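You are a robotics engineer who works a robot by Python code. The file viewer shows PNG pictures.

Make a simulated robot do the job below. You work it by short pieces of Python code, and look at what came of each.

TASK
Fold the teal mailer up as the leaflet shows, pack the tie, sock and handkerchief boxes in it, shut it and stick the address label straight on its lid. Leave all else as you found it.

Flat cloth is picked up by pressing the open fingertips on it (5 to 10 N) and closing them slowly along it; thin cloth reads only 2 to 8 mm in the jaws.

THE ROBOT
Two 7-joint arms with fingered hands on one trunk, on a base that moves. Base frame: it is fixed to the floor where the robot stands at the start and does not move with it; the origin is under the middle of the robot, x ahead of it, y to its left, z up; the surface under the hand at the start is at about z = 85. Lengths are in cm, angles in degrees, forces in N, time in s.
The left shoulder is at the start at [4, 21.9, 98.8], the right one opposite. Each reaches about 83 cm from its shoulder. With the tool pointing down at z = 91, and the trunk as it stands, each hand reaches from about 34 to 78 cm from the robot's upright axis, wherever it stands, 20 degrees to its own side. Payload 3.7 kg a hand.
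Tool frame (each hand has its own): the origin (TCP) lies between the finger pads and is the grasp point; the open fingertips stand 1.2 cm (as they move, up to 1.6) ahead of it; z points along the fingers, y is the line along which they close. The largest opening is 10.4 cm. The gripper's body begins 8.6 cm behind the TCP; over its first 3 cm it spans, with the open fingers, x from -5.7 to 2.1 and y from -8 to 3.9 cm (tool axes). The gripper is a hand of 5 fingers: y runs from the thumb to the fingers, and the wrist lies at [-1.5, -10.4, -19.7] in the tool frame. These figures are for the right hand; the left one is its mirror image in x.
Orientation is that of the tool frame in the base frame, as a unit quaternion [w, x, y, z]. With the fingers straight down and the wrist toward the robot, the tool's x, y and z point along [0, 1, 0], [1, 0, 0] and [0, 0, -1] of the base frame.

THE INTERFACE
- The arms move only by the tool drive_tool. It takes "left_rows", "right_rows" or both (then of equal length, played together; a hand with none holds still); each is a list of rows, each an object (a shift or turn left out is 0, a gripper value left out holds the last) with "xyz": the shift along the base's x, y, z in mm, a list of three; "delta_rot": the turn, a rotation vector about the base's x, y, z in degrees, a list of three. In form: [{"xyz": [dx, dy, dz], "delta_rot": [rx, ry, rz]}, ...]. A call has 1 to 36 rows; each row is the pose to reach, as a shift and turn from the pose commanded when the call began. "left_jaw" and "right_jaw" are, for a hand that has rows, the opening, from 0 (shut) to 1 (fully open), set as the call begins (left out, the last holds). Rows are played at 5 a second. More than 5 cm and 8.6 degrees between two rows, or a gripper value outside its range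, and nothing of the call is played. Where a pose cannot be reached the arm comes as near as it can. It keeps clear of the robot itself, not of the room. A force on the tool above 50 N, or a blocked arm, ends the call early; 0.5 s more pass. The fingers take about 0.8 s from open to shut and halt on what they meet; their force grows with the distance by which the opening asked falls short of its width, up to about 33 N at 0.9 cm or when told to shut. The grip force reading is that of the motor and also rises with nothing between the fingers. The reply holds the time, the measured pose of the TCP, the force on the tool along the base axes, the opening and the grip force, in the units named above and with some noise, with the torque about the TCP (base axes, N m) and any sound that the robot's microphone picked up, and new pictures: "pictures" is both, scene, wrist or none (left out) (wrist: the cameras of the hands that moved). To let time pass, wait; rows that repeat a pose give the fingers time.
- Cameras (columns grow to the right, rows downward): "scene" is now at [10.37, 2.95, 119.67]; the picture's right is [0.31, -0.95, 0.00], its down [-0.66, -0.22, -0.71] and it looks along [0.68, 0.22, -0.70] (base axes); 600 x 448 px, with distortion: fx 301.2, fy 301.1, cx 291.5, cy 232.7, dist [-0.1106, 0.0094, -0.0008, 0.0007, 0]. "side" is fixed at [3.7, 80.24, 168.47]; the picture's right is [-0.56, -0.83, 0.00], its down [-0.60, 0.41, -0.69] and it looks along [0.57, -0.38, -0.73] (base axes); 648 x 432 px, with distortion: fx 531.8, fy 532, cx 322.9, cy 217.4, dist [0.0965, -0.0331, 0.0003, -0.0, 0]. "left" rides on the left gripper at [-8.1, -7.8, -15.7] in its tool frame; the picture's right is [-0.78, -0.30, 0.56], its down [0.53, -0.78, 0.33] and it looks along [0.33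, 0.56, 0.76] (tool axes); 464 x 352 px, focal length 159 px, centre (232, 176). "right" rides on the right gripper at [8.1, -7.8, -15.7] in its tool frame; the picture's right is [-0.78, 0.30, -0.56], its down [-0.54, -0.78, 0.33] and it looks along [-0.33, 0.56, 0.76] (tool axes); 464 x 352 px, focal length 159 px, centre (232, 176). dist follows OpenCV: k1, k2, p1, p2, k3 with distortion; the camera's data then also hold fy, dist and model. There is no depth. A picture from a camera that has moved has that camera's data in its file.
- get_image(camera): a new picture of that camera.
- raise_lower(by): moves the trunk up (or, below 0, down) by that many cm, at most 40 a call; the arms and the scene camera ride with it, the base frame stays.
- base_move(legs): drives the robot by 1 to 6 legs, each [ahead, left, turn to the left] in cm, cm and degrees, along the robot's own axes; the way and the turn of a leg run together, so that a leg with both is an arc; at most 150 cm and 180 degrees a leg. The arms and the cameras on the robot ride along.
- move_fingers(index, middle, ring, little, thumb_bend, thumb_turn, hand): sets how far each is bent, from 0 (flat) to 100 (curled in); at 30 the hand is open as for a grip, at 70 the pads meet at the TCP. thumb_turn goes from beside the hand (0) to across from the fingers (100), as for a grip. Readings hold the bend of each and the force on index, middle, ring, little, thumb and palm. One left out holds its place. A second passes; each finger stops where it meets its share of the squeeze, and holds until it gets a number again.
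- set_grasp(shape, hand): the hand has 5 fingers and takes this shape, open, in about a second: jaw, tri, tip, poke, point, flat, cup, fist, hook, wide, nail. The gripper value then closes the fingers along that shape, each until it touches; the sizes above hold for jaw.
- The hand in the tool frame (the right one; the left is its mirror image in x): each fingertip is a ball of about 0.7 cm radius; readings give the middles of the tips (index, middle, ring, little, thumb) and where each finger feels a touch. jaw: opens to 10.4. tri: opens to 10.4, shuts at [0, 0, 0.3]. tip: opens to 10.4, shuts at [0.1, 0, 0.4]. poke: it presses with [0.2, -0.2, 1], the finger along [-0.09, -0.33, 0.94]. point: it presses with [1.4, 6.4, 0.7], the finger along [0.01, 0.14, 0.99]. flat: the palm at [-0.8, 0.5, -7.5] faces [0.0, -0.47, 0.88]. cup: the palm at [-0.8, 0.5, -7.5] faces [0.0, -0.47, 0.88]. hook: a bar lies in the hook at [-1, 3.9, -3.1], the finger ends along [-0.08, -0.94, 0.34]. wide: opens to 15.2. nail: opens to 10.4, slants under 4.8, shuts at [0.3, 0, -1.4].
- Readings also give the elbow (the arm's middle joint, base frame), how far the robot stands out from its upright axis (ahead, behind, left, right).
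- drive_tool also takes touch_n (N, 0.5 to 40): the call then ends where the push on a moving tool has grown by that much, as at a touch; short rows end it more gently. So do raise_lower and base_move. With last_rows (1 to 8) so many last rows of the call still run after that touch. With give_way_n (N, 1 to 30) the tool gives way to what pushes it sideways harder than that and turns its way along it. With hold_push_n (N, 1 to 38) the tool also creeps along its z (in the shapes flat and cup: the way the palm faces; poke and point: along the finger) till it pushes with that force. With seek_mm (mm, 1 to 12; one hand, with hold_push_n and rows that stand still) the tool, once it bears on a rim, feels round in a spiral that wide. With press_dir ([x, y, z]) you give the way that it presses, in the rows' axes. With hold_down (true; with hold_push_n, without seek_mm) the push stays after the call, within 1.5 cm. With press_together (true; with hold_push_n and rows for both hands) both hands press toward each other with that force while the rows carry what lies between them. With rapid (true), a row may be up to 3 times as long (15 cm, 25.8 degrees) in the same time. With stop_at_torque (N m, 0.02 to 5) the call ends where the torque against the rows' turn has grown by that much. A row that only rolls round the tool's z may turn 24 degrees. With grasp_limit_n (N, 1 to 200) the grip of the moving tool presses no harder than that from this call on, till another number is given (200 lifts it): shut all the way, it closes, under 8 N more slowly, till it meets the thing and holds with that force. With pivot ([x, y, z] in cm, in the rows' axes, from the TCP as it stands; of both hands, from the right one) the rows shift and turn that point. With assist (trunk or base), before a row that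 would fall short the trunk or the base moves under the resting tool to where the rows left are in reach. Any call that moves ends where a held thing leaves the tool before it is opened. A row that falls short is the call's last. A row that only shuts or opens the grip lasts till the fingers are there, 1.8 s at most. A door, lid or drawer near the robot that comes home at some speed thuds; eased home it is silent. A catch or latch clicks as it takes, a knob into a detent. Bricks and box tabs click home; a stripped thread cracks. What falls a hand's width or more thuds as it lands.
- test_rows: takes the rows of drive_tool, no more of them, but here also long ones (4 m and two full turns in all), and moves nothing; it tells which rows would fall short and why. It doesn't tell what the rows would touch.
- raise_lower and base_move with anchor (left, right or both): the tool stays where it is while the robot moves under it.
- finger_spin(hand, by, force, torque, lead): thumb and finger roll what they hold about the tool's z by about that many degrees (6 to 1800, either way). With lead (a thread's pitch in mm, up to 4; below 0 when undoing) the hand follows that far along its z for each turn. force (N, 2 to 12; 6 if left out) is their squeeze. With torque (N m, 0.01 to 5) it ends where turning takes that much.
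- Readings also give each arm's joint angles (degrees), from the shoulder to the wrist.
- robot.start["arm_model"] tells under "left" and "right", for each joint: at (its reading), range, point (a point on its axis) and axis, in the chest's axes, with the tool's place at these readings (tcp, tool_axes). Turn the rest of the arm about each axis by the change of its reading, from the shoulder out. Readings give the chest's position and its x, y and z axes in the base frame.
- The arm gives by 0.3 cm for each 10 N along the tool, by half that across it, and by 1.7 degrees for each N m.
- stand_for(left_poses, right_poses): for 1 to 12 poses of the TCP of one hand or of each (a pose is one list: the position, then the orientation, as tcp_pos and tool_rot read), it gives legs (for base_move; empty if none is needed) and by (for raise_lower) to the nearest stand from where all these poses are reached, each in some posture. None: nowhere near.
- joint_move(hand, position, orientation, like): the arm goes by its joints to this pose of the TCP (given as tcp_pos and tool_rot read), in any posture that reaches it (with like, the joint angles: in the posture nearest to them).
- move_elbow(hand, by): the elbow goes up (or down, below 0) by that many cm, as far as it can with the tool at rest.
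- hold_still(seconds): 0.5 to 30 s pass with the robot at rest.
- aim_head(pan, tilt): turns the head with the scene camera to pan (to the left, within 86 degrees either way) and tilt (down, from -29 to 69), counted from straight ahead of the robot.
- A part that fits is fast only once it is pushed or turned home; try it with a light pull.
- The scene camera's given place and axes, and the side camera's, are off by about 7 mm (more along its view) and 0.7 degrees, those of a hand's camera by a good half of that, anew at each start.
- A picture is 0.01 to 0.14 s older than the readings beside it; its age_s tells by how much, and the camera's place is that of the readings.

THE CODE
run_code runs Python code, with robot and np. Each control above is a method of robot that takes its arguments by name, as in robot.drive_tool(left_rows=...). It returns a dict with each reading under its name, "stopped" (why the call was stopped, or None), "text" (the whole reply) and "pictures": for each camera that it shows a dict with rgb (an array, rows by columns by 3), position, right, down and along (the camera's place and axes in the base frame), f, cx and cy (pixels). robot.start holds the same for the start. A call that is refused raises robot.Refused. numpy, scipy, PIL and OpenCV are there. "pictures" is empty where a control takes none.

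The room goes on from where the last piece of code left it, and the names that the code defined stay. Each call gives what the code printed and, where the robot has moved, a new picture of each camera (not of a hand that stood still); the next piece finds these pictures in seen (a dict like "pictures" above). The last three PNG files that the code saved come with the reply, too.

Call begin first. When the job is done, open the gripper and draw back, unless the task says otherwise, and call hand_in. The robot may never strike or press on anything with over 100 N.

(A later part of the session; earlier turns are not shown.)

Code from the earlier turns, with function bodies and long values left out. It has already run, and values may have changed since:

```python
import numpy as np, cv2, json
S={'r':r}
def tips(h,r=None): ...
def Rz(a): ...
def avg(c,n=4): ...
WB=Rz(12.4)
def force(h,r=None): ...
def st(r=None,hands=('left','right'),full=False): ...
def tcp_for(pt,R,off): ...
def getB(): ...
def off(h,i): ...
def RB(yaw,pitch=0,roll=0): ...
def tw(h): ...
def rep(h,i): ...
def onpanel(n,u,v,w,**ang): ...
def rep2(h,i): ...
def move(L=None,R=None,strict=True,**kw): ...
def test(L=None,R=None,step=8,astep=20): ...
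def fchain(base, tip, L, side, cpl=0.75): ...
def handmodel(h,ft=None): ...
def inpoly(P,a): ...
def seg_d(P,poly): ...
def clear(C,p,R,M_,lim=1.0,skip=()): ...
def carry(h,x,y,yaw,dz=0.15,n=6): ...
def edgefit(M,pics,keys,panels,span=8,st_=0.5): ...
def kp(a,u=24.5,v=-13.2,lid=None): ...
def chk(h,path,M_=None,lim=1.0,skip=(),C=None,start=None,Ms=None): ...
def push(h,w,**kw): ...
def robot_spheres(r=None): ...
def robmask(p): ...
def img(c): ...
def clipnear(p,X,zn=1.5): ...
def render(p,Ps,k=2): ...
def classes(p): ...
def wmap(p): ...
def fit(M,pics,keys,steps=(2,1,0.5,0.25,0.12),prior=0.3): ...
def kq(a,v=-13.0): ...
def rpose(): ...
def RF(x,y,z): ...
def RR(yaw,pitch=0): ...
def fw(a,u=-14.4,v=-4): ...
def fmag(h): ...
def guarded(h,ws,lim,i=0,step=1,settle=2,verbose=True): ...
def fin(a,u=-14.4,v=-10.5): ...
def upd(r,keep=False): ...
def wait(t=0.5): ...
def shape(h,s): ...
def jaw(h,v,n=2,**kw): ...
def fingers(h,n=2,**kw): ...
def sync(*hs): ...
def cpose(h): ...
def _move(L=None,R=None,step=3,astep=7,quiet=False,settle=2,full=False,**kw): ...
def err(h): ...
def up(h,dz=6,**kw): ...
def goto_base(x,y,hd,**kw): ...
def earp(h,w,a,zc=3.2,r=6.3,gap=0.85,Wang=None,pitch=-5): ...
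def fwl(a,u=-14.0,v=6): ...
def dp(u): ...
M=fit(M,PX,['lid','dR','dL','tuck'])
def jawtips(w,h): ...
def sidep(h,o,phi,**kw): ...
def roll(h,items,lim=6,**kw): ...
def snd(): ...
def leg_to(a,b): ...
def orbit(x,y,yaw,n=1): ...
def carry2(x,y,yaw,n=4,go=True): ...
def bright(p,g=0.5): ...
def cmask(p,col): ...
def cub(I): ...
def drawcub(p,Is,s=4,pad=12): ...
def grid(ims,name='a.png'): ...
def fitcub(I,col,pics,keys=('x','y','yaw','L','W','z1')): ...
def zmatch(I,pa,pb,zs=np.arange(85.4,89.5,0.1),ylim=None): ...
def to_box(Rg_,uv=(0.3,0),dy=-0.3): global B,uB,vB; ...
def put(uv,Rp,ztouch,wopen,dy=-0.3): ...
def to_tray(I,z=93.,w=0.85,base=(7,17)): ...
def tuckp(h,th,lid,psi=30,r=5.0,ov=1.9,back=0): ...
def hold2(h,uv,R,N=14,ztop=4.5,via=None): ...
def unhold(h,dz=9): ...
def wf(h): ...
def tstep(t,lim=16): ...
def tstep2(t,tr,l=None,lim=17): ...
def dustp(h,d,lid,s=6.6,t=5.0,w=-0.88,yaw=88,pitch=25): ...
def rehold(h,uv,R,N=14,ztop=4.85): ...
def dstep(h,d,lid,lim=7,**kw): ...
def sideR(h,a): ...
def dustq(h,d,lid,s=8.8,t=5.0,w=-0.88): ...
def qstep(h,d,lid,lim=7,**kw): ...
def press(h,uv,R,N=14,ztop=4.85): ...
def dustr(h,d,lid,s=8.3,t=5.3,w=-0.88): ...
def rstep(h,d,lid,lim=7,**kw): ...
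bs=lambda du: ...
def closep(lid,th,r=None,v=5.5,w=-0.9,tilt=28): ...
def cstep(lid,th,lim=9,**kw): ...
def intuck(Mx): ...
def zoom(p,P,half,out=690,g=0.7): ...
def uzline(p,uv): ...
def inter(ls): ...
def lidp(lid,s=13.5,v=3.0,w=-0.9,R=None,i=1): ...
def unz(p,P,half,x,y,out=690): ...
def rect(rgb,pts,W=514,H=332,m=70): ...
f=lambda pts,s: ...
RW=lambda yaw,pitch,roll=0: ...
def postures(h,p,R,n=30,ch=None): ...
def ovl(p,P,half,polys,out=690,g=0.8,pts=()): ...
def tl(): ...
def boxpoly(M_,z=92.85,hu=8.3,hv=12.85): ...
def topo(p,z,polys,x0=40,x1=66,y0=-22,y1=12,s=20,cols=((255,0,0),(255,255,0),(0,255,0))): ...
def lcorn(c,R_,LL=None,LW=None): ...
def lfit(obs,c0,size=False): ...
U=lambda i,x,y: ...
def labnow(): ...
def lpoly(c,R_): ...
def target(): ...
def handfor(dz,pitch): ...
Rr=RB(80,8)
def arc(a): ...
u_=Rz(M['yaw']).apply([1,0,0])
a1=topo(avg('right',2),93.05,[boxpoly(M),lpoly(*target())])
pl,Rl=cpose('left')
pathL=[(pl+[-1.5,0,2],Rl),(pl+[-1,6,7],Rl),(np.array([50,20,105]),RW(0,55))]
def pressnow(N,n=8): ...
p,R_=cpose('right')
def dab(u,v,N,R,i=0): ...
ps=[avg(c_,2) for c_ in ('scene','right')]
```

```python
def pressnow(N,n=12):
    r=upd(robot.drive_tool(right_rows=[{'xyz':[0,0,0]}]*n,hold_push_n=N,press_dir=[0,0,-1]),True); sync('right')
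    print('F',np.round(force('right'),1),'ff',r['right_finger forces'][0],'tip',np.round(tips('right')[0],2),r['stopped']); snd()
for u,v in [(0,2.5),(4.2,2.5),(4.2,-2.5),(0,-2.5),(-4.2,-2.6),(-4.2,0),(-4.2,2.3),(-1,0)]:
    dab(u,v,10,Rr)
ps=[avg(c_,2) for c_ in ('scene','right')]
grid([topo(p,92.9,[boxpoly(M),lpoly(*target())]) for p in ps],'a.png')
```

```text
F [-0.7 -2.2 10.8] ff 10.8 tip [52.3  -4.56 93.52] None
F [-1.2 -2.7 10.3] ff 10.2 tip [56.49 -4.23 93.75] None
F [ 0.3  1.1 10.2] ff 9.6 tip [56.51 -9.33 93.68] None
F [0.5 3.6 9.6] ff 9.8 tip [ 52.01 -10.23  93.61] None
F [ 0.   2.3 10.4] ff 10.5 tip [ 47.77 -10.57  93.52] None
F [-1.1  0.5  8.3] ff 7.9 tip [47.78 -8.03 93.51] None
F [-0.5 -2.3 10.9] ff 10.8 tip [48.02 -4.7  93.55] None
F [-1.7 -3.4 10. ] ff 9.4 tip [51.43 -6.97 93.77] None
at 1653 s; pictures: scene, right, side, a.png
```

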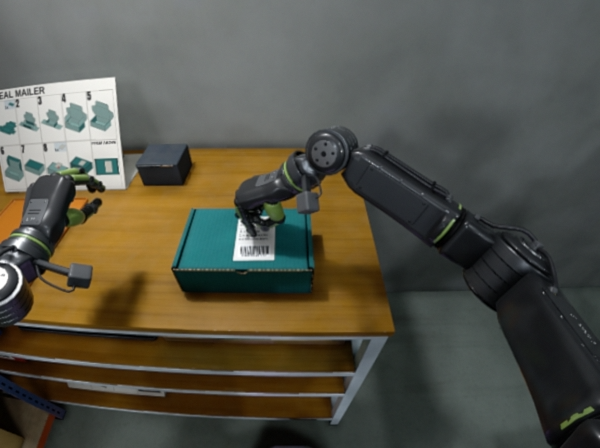

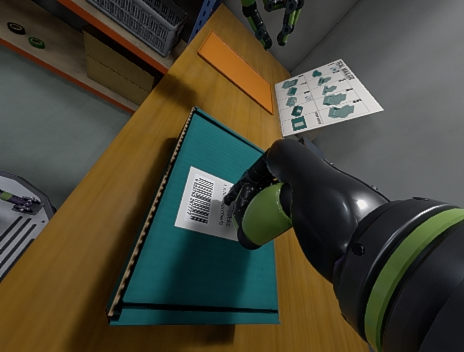

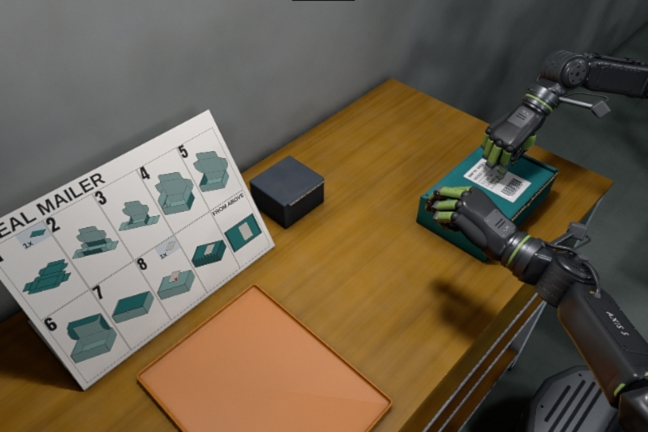

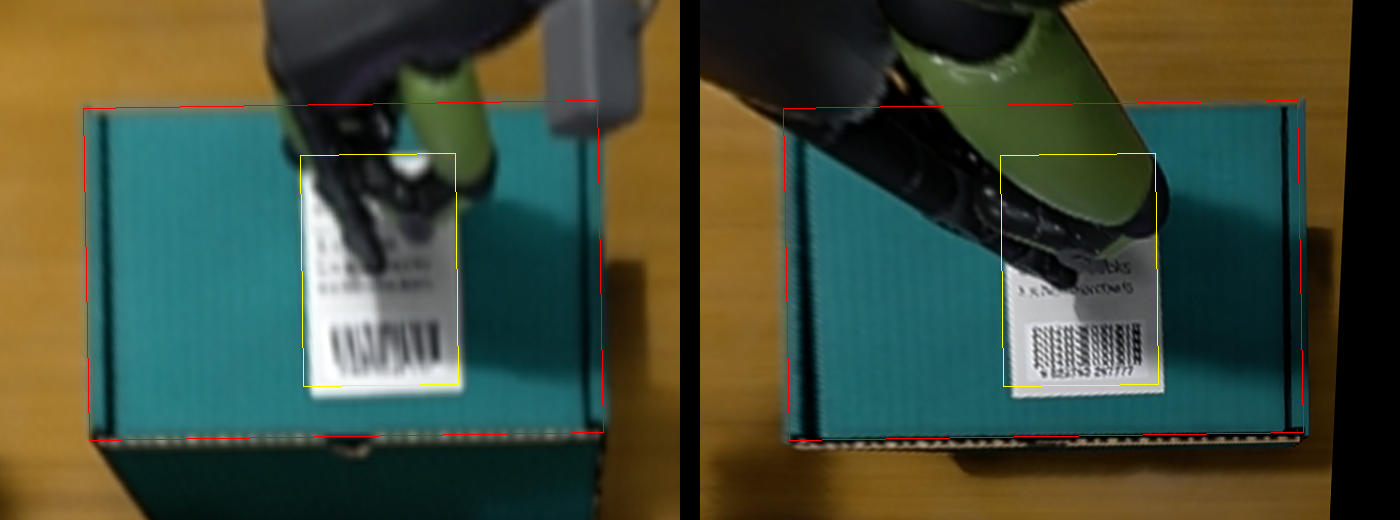

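```python
ct,Rt_=target(); pt=ct+Rt_.apply([1.0,0,0]); pt[2]=94.8
pr=tcp_for(pt,Rr,off('right',0)); move(R=[(pr,Rr)],step=1.5,quiet=True)
move(R=[(pr+[0,0,-1.8],Rr)],step=0.15,touch_n=1.2,quiet=True); sync('right'); pressnow(1.5,5)
b0=avg('side',3); s0=avg('scene',3)
d=WB.apply(u_)*10
for k in range(3):
    r=upd(robot.drive_tool(right_rows=[{'xyz':(d*t).tolist()} for t in (0.1,0.2,0.3,0.4,0.4,0.4)],hold_push_n=1.5,press_dir=[0,0,-1]),True); sync('right')
    print(np.round(force('right'),1),r['right_finger forces'][0],np.round(tips('right')[0],2))
b1=avg('side',3); s1=avg('scene',3)
p,_=cpose('right'); move(R=[(p+[0,0,2],Rr)],step=0.5,quiet=True)
grid([topo(p,92.9,[boxpoly(M),lpoly(*target())]) for p in (s0,s1,b0,b1)],'a.png')
```

```text
F [-0.  -0.8  2.5] ff 2.6 tip [53.5  -6.91 93.69] None
[ 0.1 -0.1  0.9] 1.0 [54.19 -6.85 93.77]
[-0.   0.3  1.2] 1.3 [53.94 -7.23 93.78]
[-0.3 -0.5  2.5] 1.6 [54.68 -6.88 93.78]
at 1667 s; pictures: scene, right, side, a.png
```

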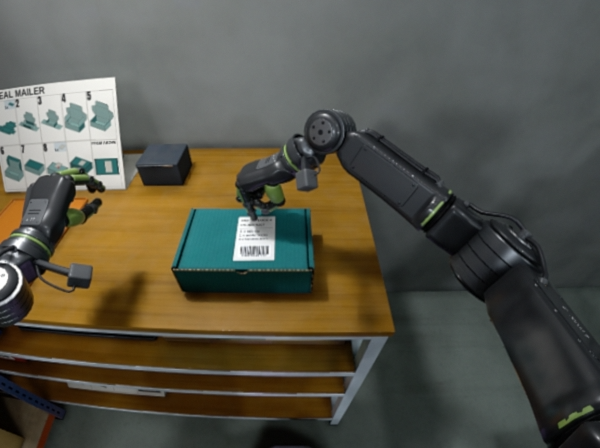

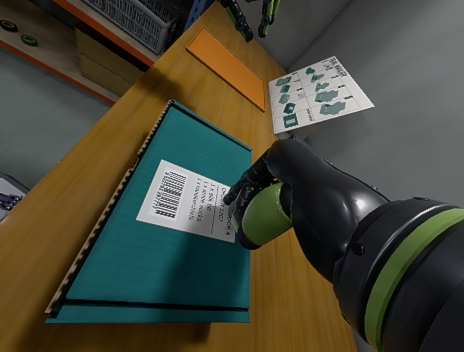

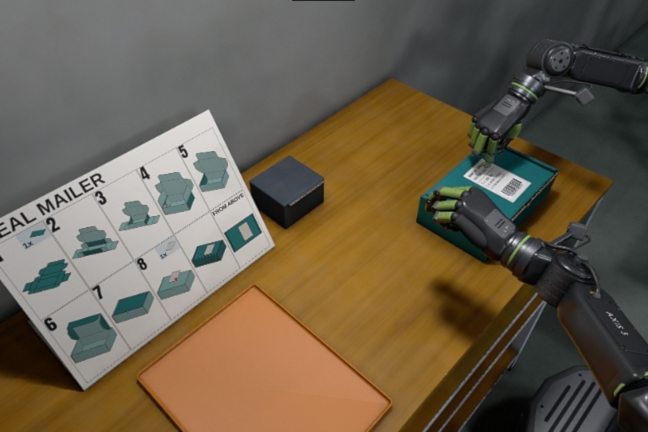

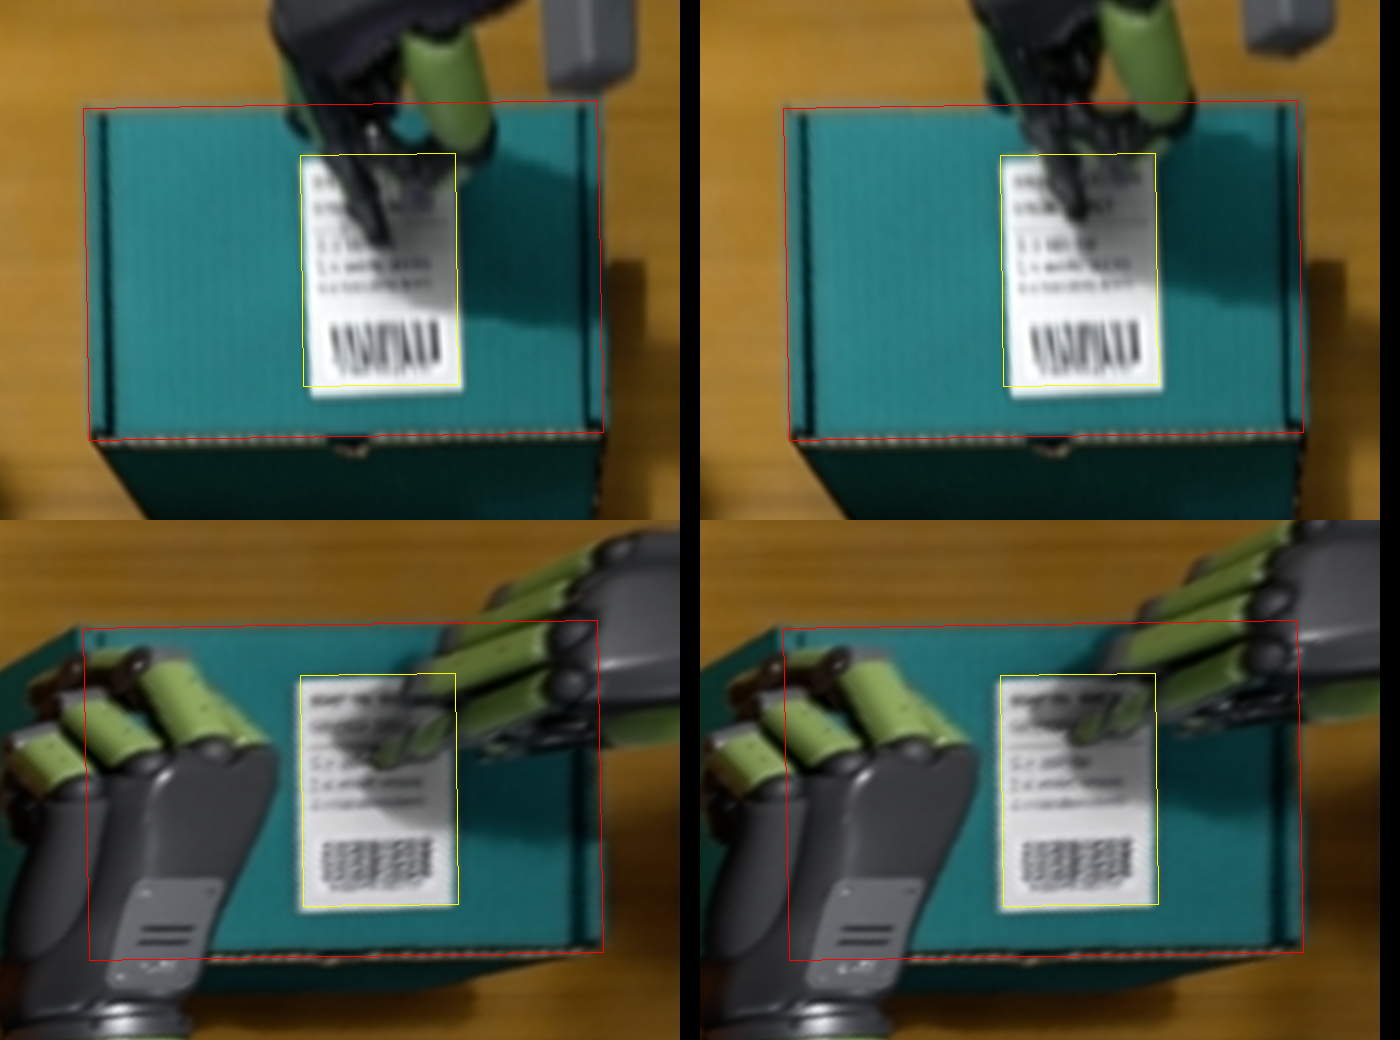

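```python
pt=ct+Rt_.apply([-1.0,0,0]); pt[2]=94.8
pr=tcp_for(pt,Rr,off('right',0)); move(R=[(pr,Rr)],step=1.5,quiet=True)
move(R=[(pr+[0,0,-1.8],Rr)],step=0.15,touch_n=1.5,quiet=True); sync('right'); pressnow(2.8,6)
s0=avg('scene',3); b0=avg('side',3)
r=upd(robot.drive_tool(right_rows=[{'xyz':(d*t).tolist()} for t in np.linspace(0.1,1.2,12)],hold_push_n=2.8,press_dir=[0,0,-1]),True); sync('right')
print(np.round(force('right'),1),r['right_finger forces'][0],np.round(tips('right')[0],2),r['right_wrist_force'])
b1=avg('side',3); s1=avg('scene',3)
p,_=cpose('right'); move(R=[(p+[0,0,2],Rr)],step=0.5,quiet=True)
grid([topo(p,92.9,[boxpoly(M),lpoly(*target())]) for p in (s0,s1,b0,b1)],'a.png')
```

```text
F [0.  0.6 3.5] ff 2.8 tip [51.66 -7.15 93.63] None
[-0.5 -0.3  1. ] 0.8 [52.89 -7.16 93.75] [-0.4, -1.4, 1.2]
at 1679 s; pictures: scene, right, side, a.png
```

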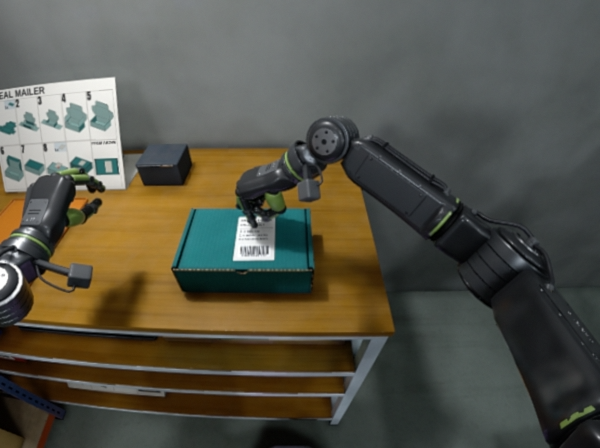

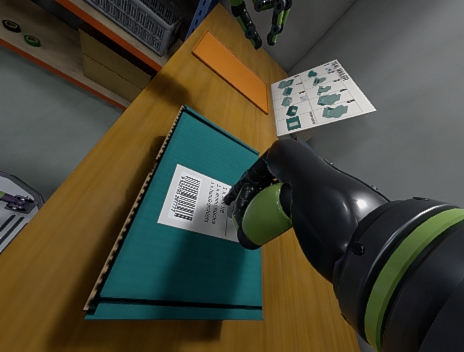

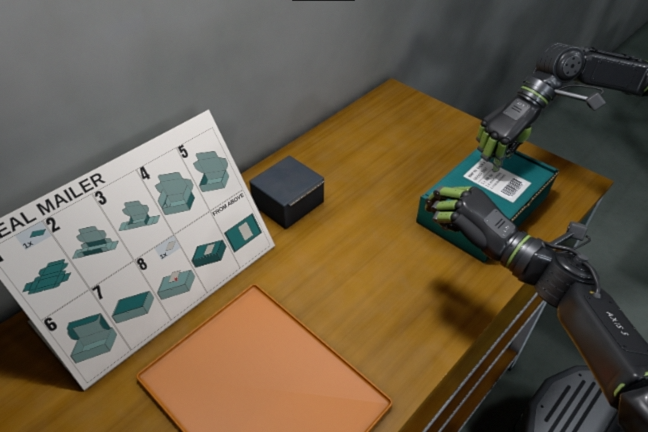

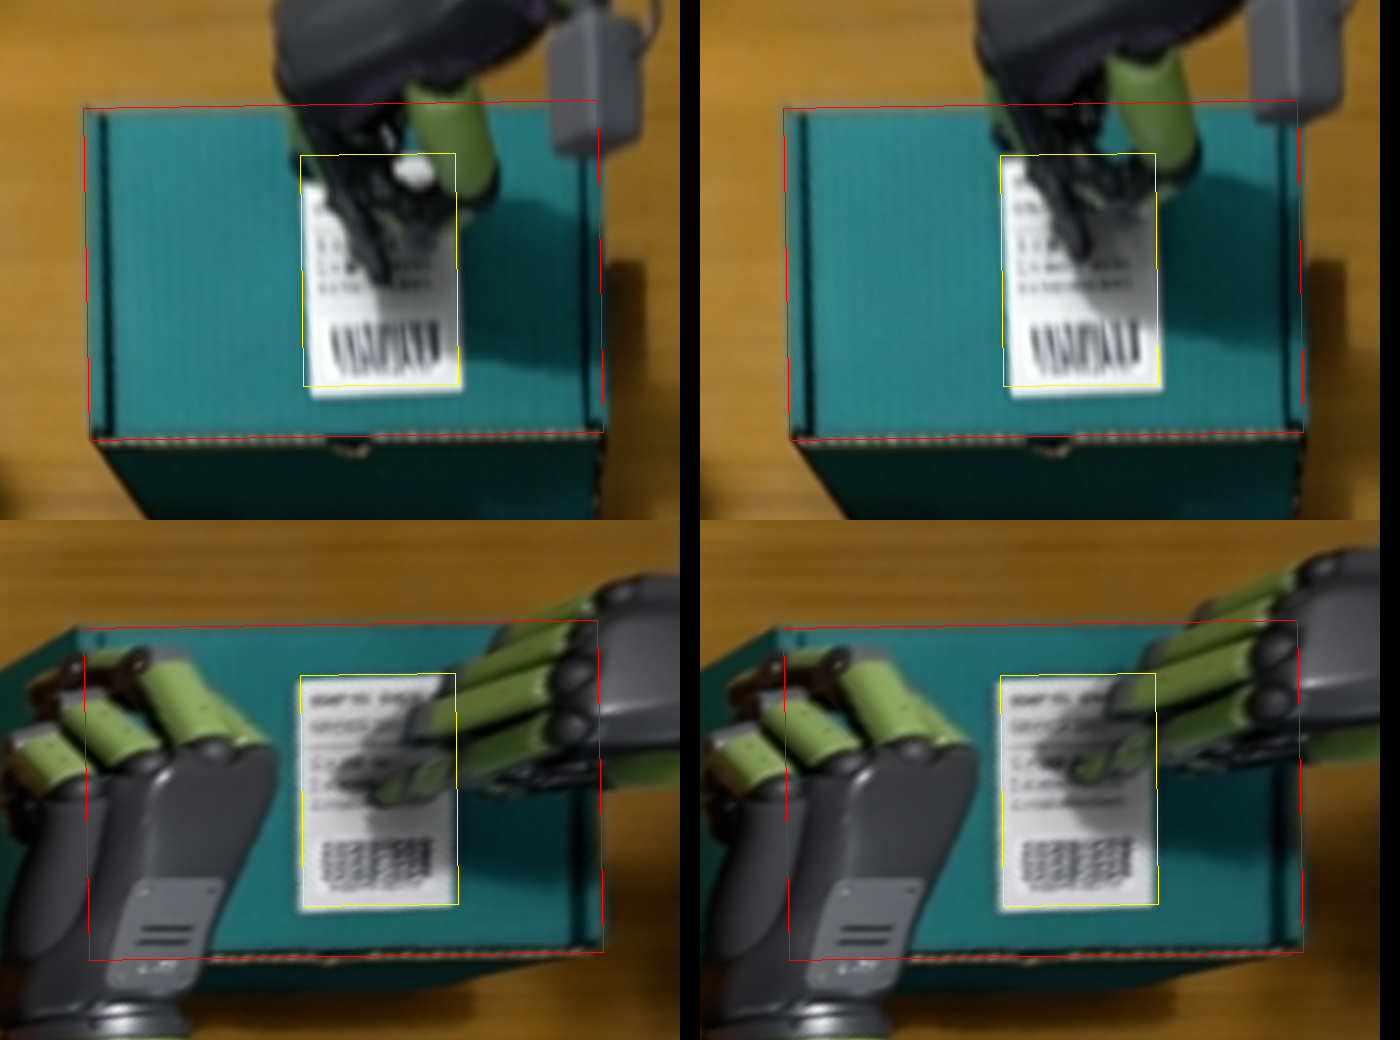

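```python
p,_=cpose('right')
pathR=[(p+[0,-2,7],Rr),(np.array([50,-22,108]),RB(45,0)),(np.array([42,-30,110]),RB(10,0))]
print(test(R=pathR)); move(R=pathR)
pathL=[(np.array([48,26,112]),RW(0,45))]
print(test(L=pathL)); move(L=pathL)
shape('right','jaw'); shape('left','jaw'); jaw('left',1.0,3,grasp_limit_n=200); jaw('right',1.0,3)
wait(3); st(full=True)
ps=[avg(c_,4) for c_ in ('scene','side','left','right')]
Pc=np.array([52.5,-5.15,90])
grid([zoom(ps[0],Pc,90),zoom(ps[1],Pc,85),zoom(ps[2],Pc,70),zoom(ps[3],Pc,120)],'a.png')
grid([S['sd0']['rgb'],ps[1]['rgb'].astype(np.uint8),topo(ps[0],92.9,[]),topo(ps[3],92.9,[])],'b.png')
```

```text
True
right p [ 42.17 -29.86 109.94] z [ 0.  0. -1.] y [0.98 0.19 0.  ] F [-0.1 -0.3  0.1] w 0.0 ff [0.0, 0.1, 0.0, 0.0, 0.1, 0.1]
True
left p [ 48.18  25.82 111.72] z [ 0.71 -0.   -0.7 ] y [0.7  0.01 0.71] F [-0.3  0.4  0.1] w 0.74 ff [0.1, 0.0, 0.0, 0.0, 0.0, 0.0]
left p [ 48.17  25.8  111.71] z [ 0.71  0.   -0.7 ] y [0.7  0.01 0.71] F [ 0.1  0.  -0.1] w 10.28 ff [0.0, 0.0, 0.0, 0.1, 0.0, 0.0]
   j [48.6, 106.2, -48.8, 128.5, 14.1, -25.8, 88.1] elb [ -1.  38. 121.] bend [32.0, 30.0, 30.0, 30.0, 33.0, 98.0] tips [[52.4, 25.2, 115.3], [52.5, 26.9, 115.6], [52.3, 28.6, 116.0], [50.8, 30.1, 117.1], [44.2, 25.7, 107.4]]
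right p [ 42.12 -29.85 109.98] z [ 0.  0. -1.] y [0.98 0.19 0.01] F [-0.1  0.1  0. ] w 10.09 ff [0.0, 0.0, 0.1, 0.0, 0.0, 0.0]
   j [89.7, 47.7, -56.6, 125.8, 75.0, -100.7, 60.1] elb [ 27. -59. 116.] bend [31.0, 30.0, 30.0, 30.0, 32.0, 97.0] tips [[47.5, -28.2, 109.5], [48.2, -29.8, 109.6], [48.5, -31.4, 109.8], [48.5, -33.0, 111.9], [36.3, -31.0, 109.8]]
at 1690 s; pictures: scene, right, left, side, a.png, b.png
```

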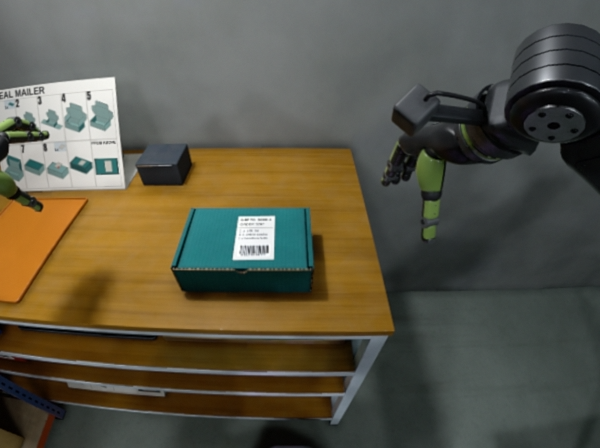

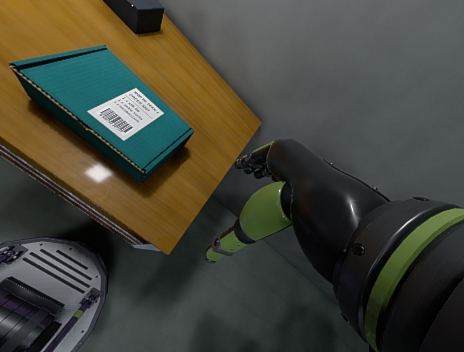

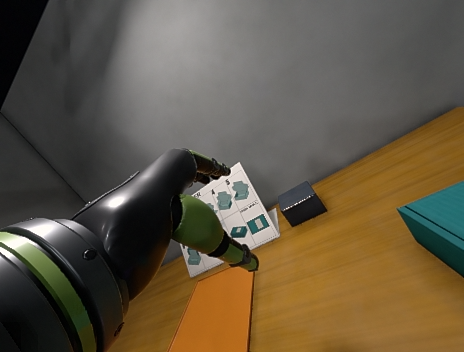

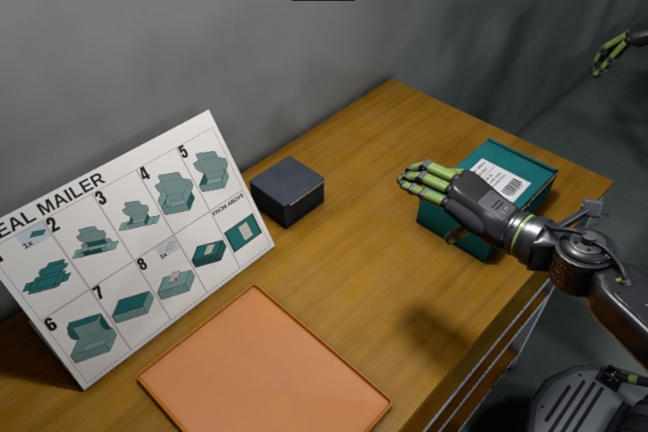

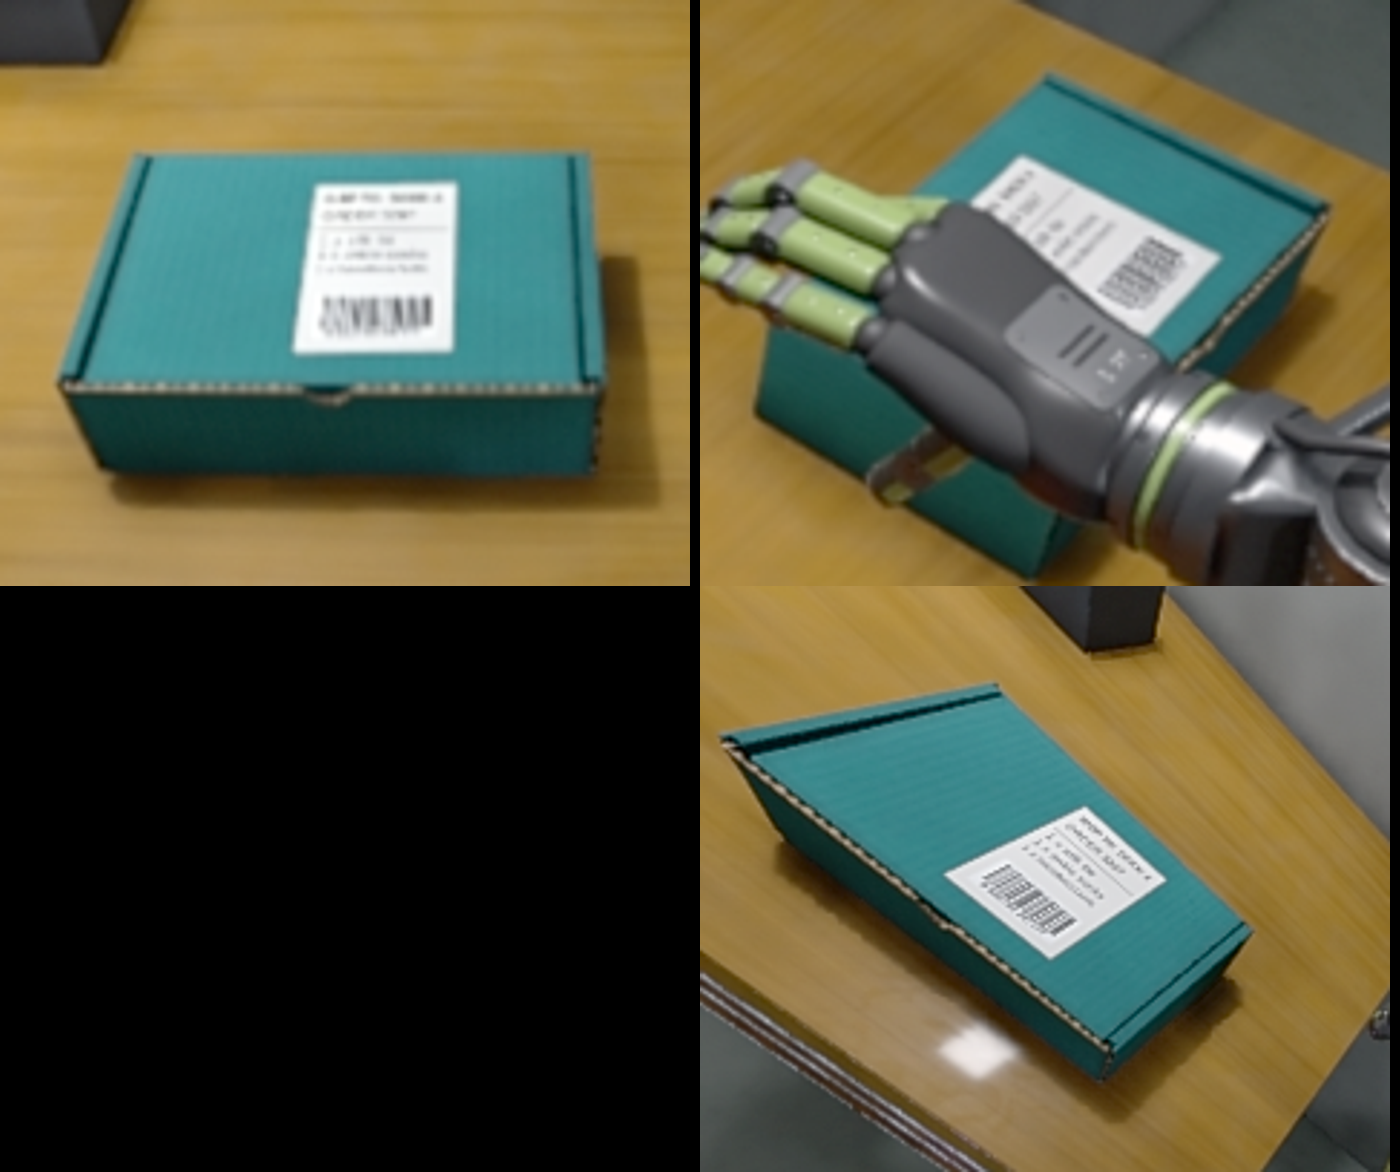

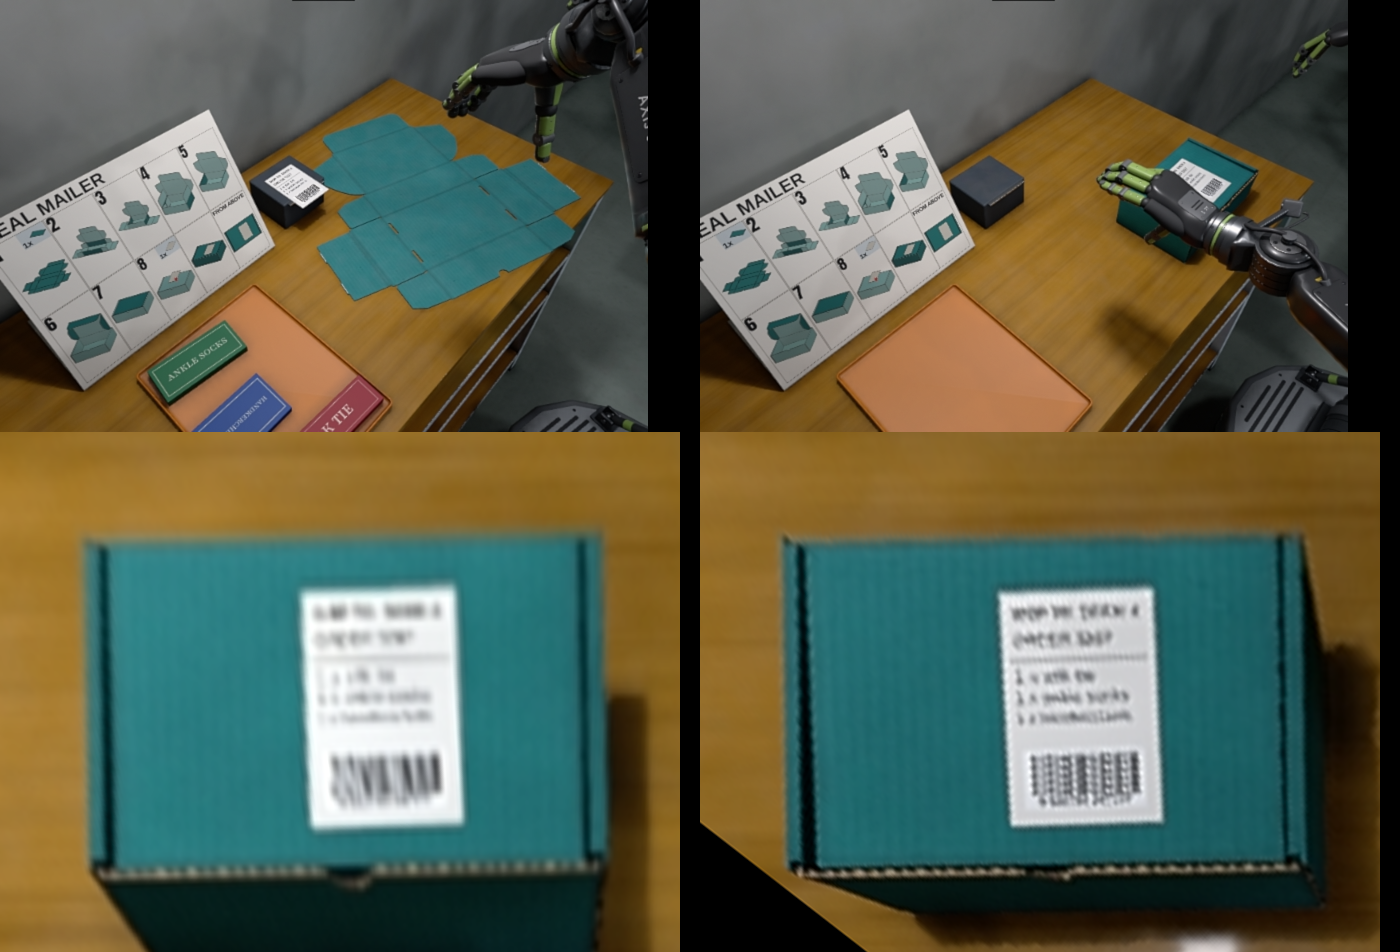

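Request:
hand_in()

```text
Handed in.
```

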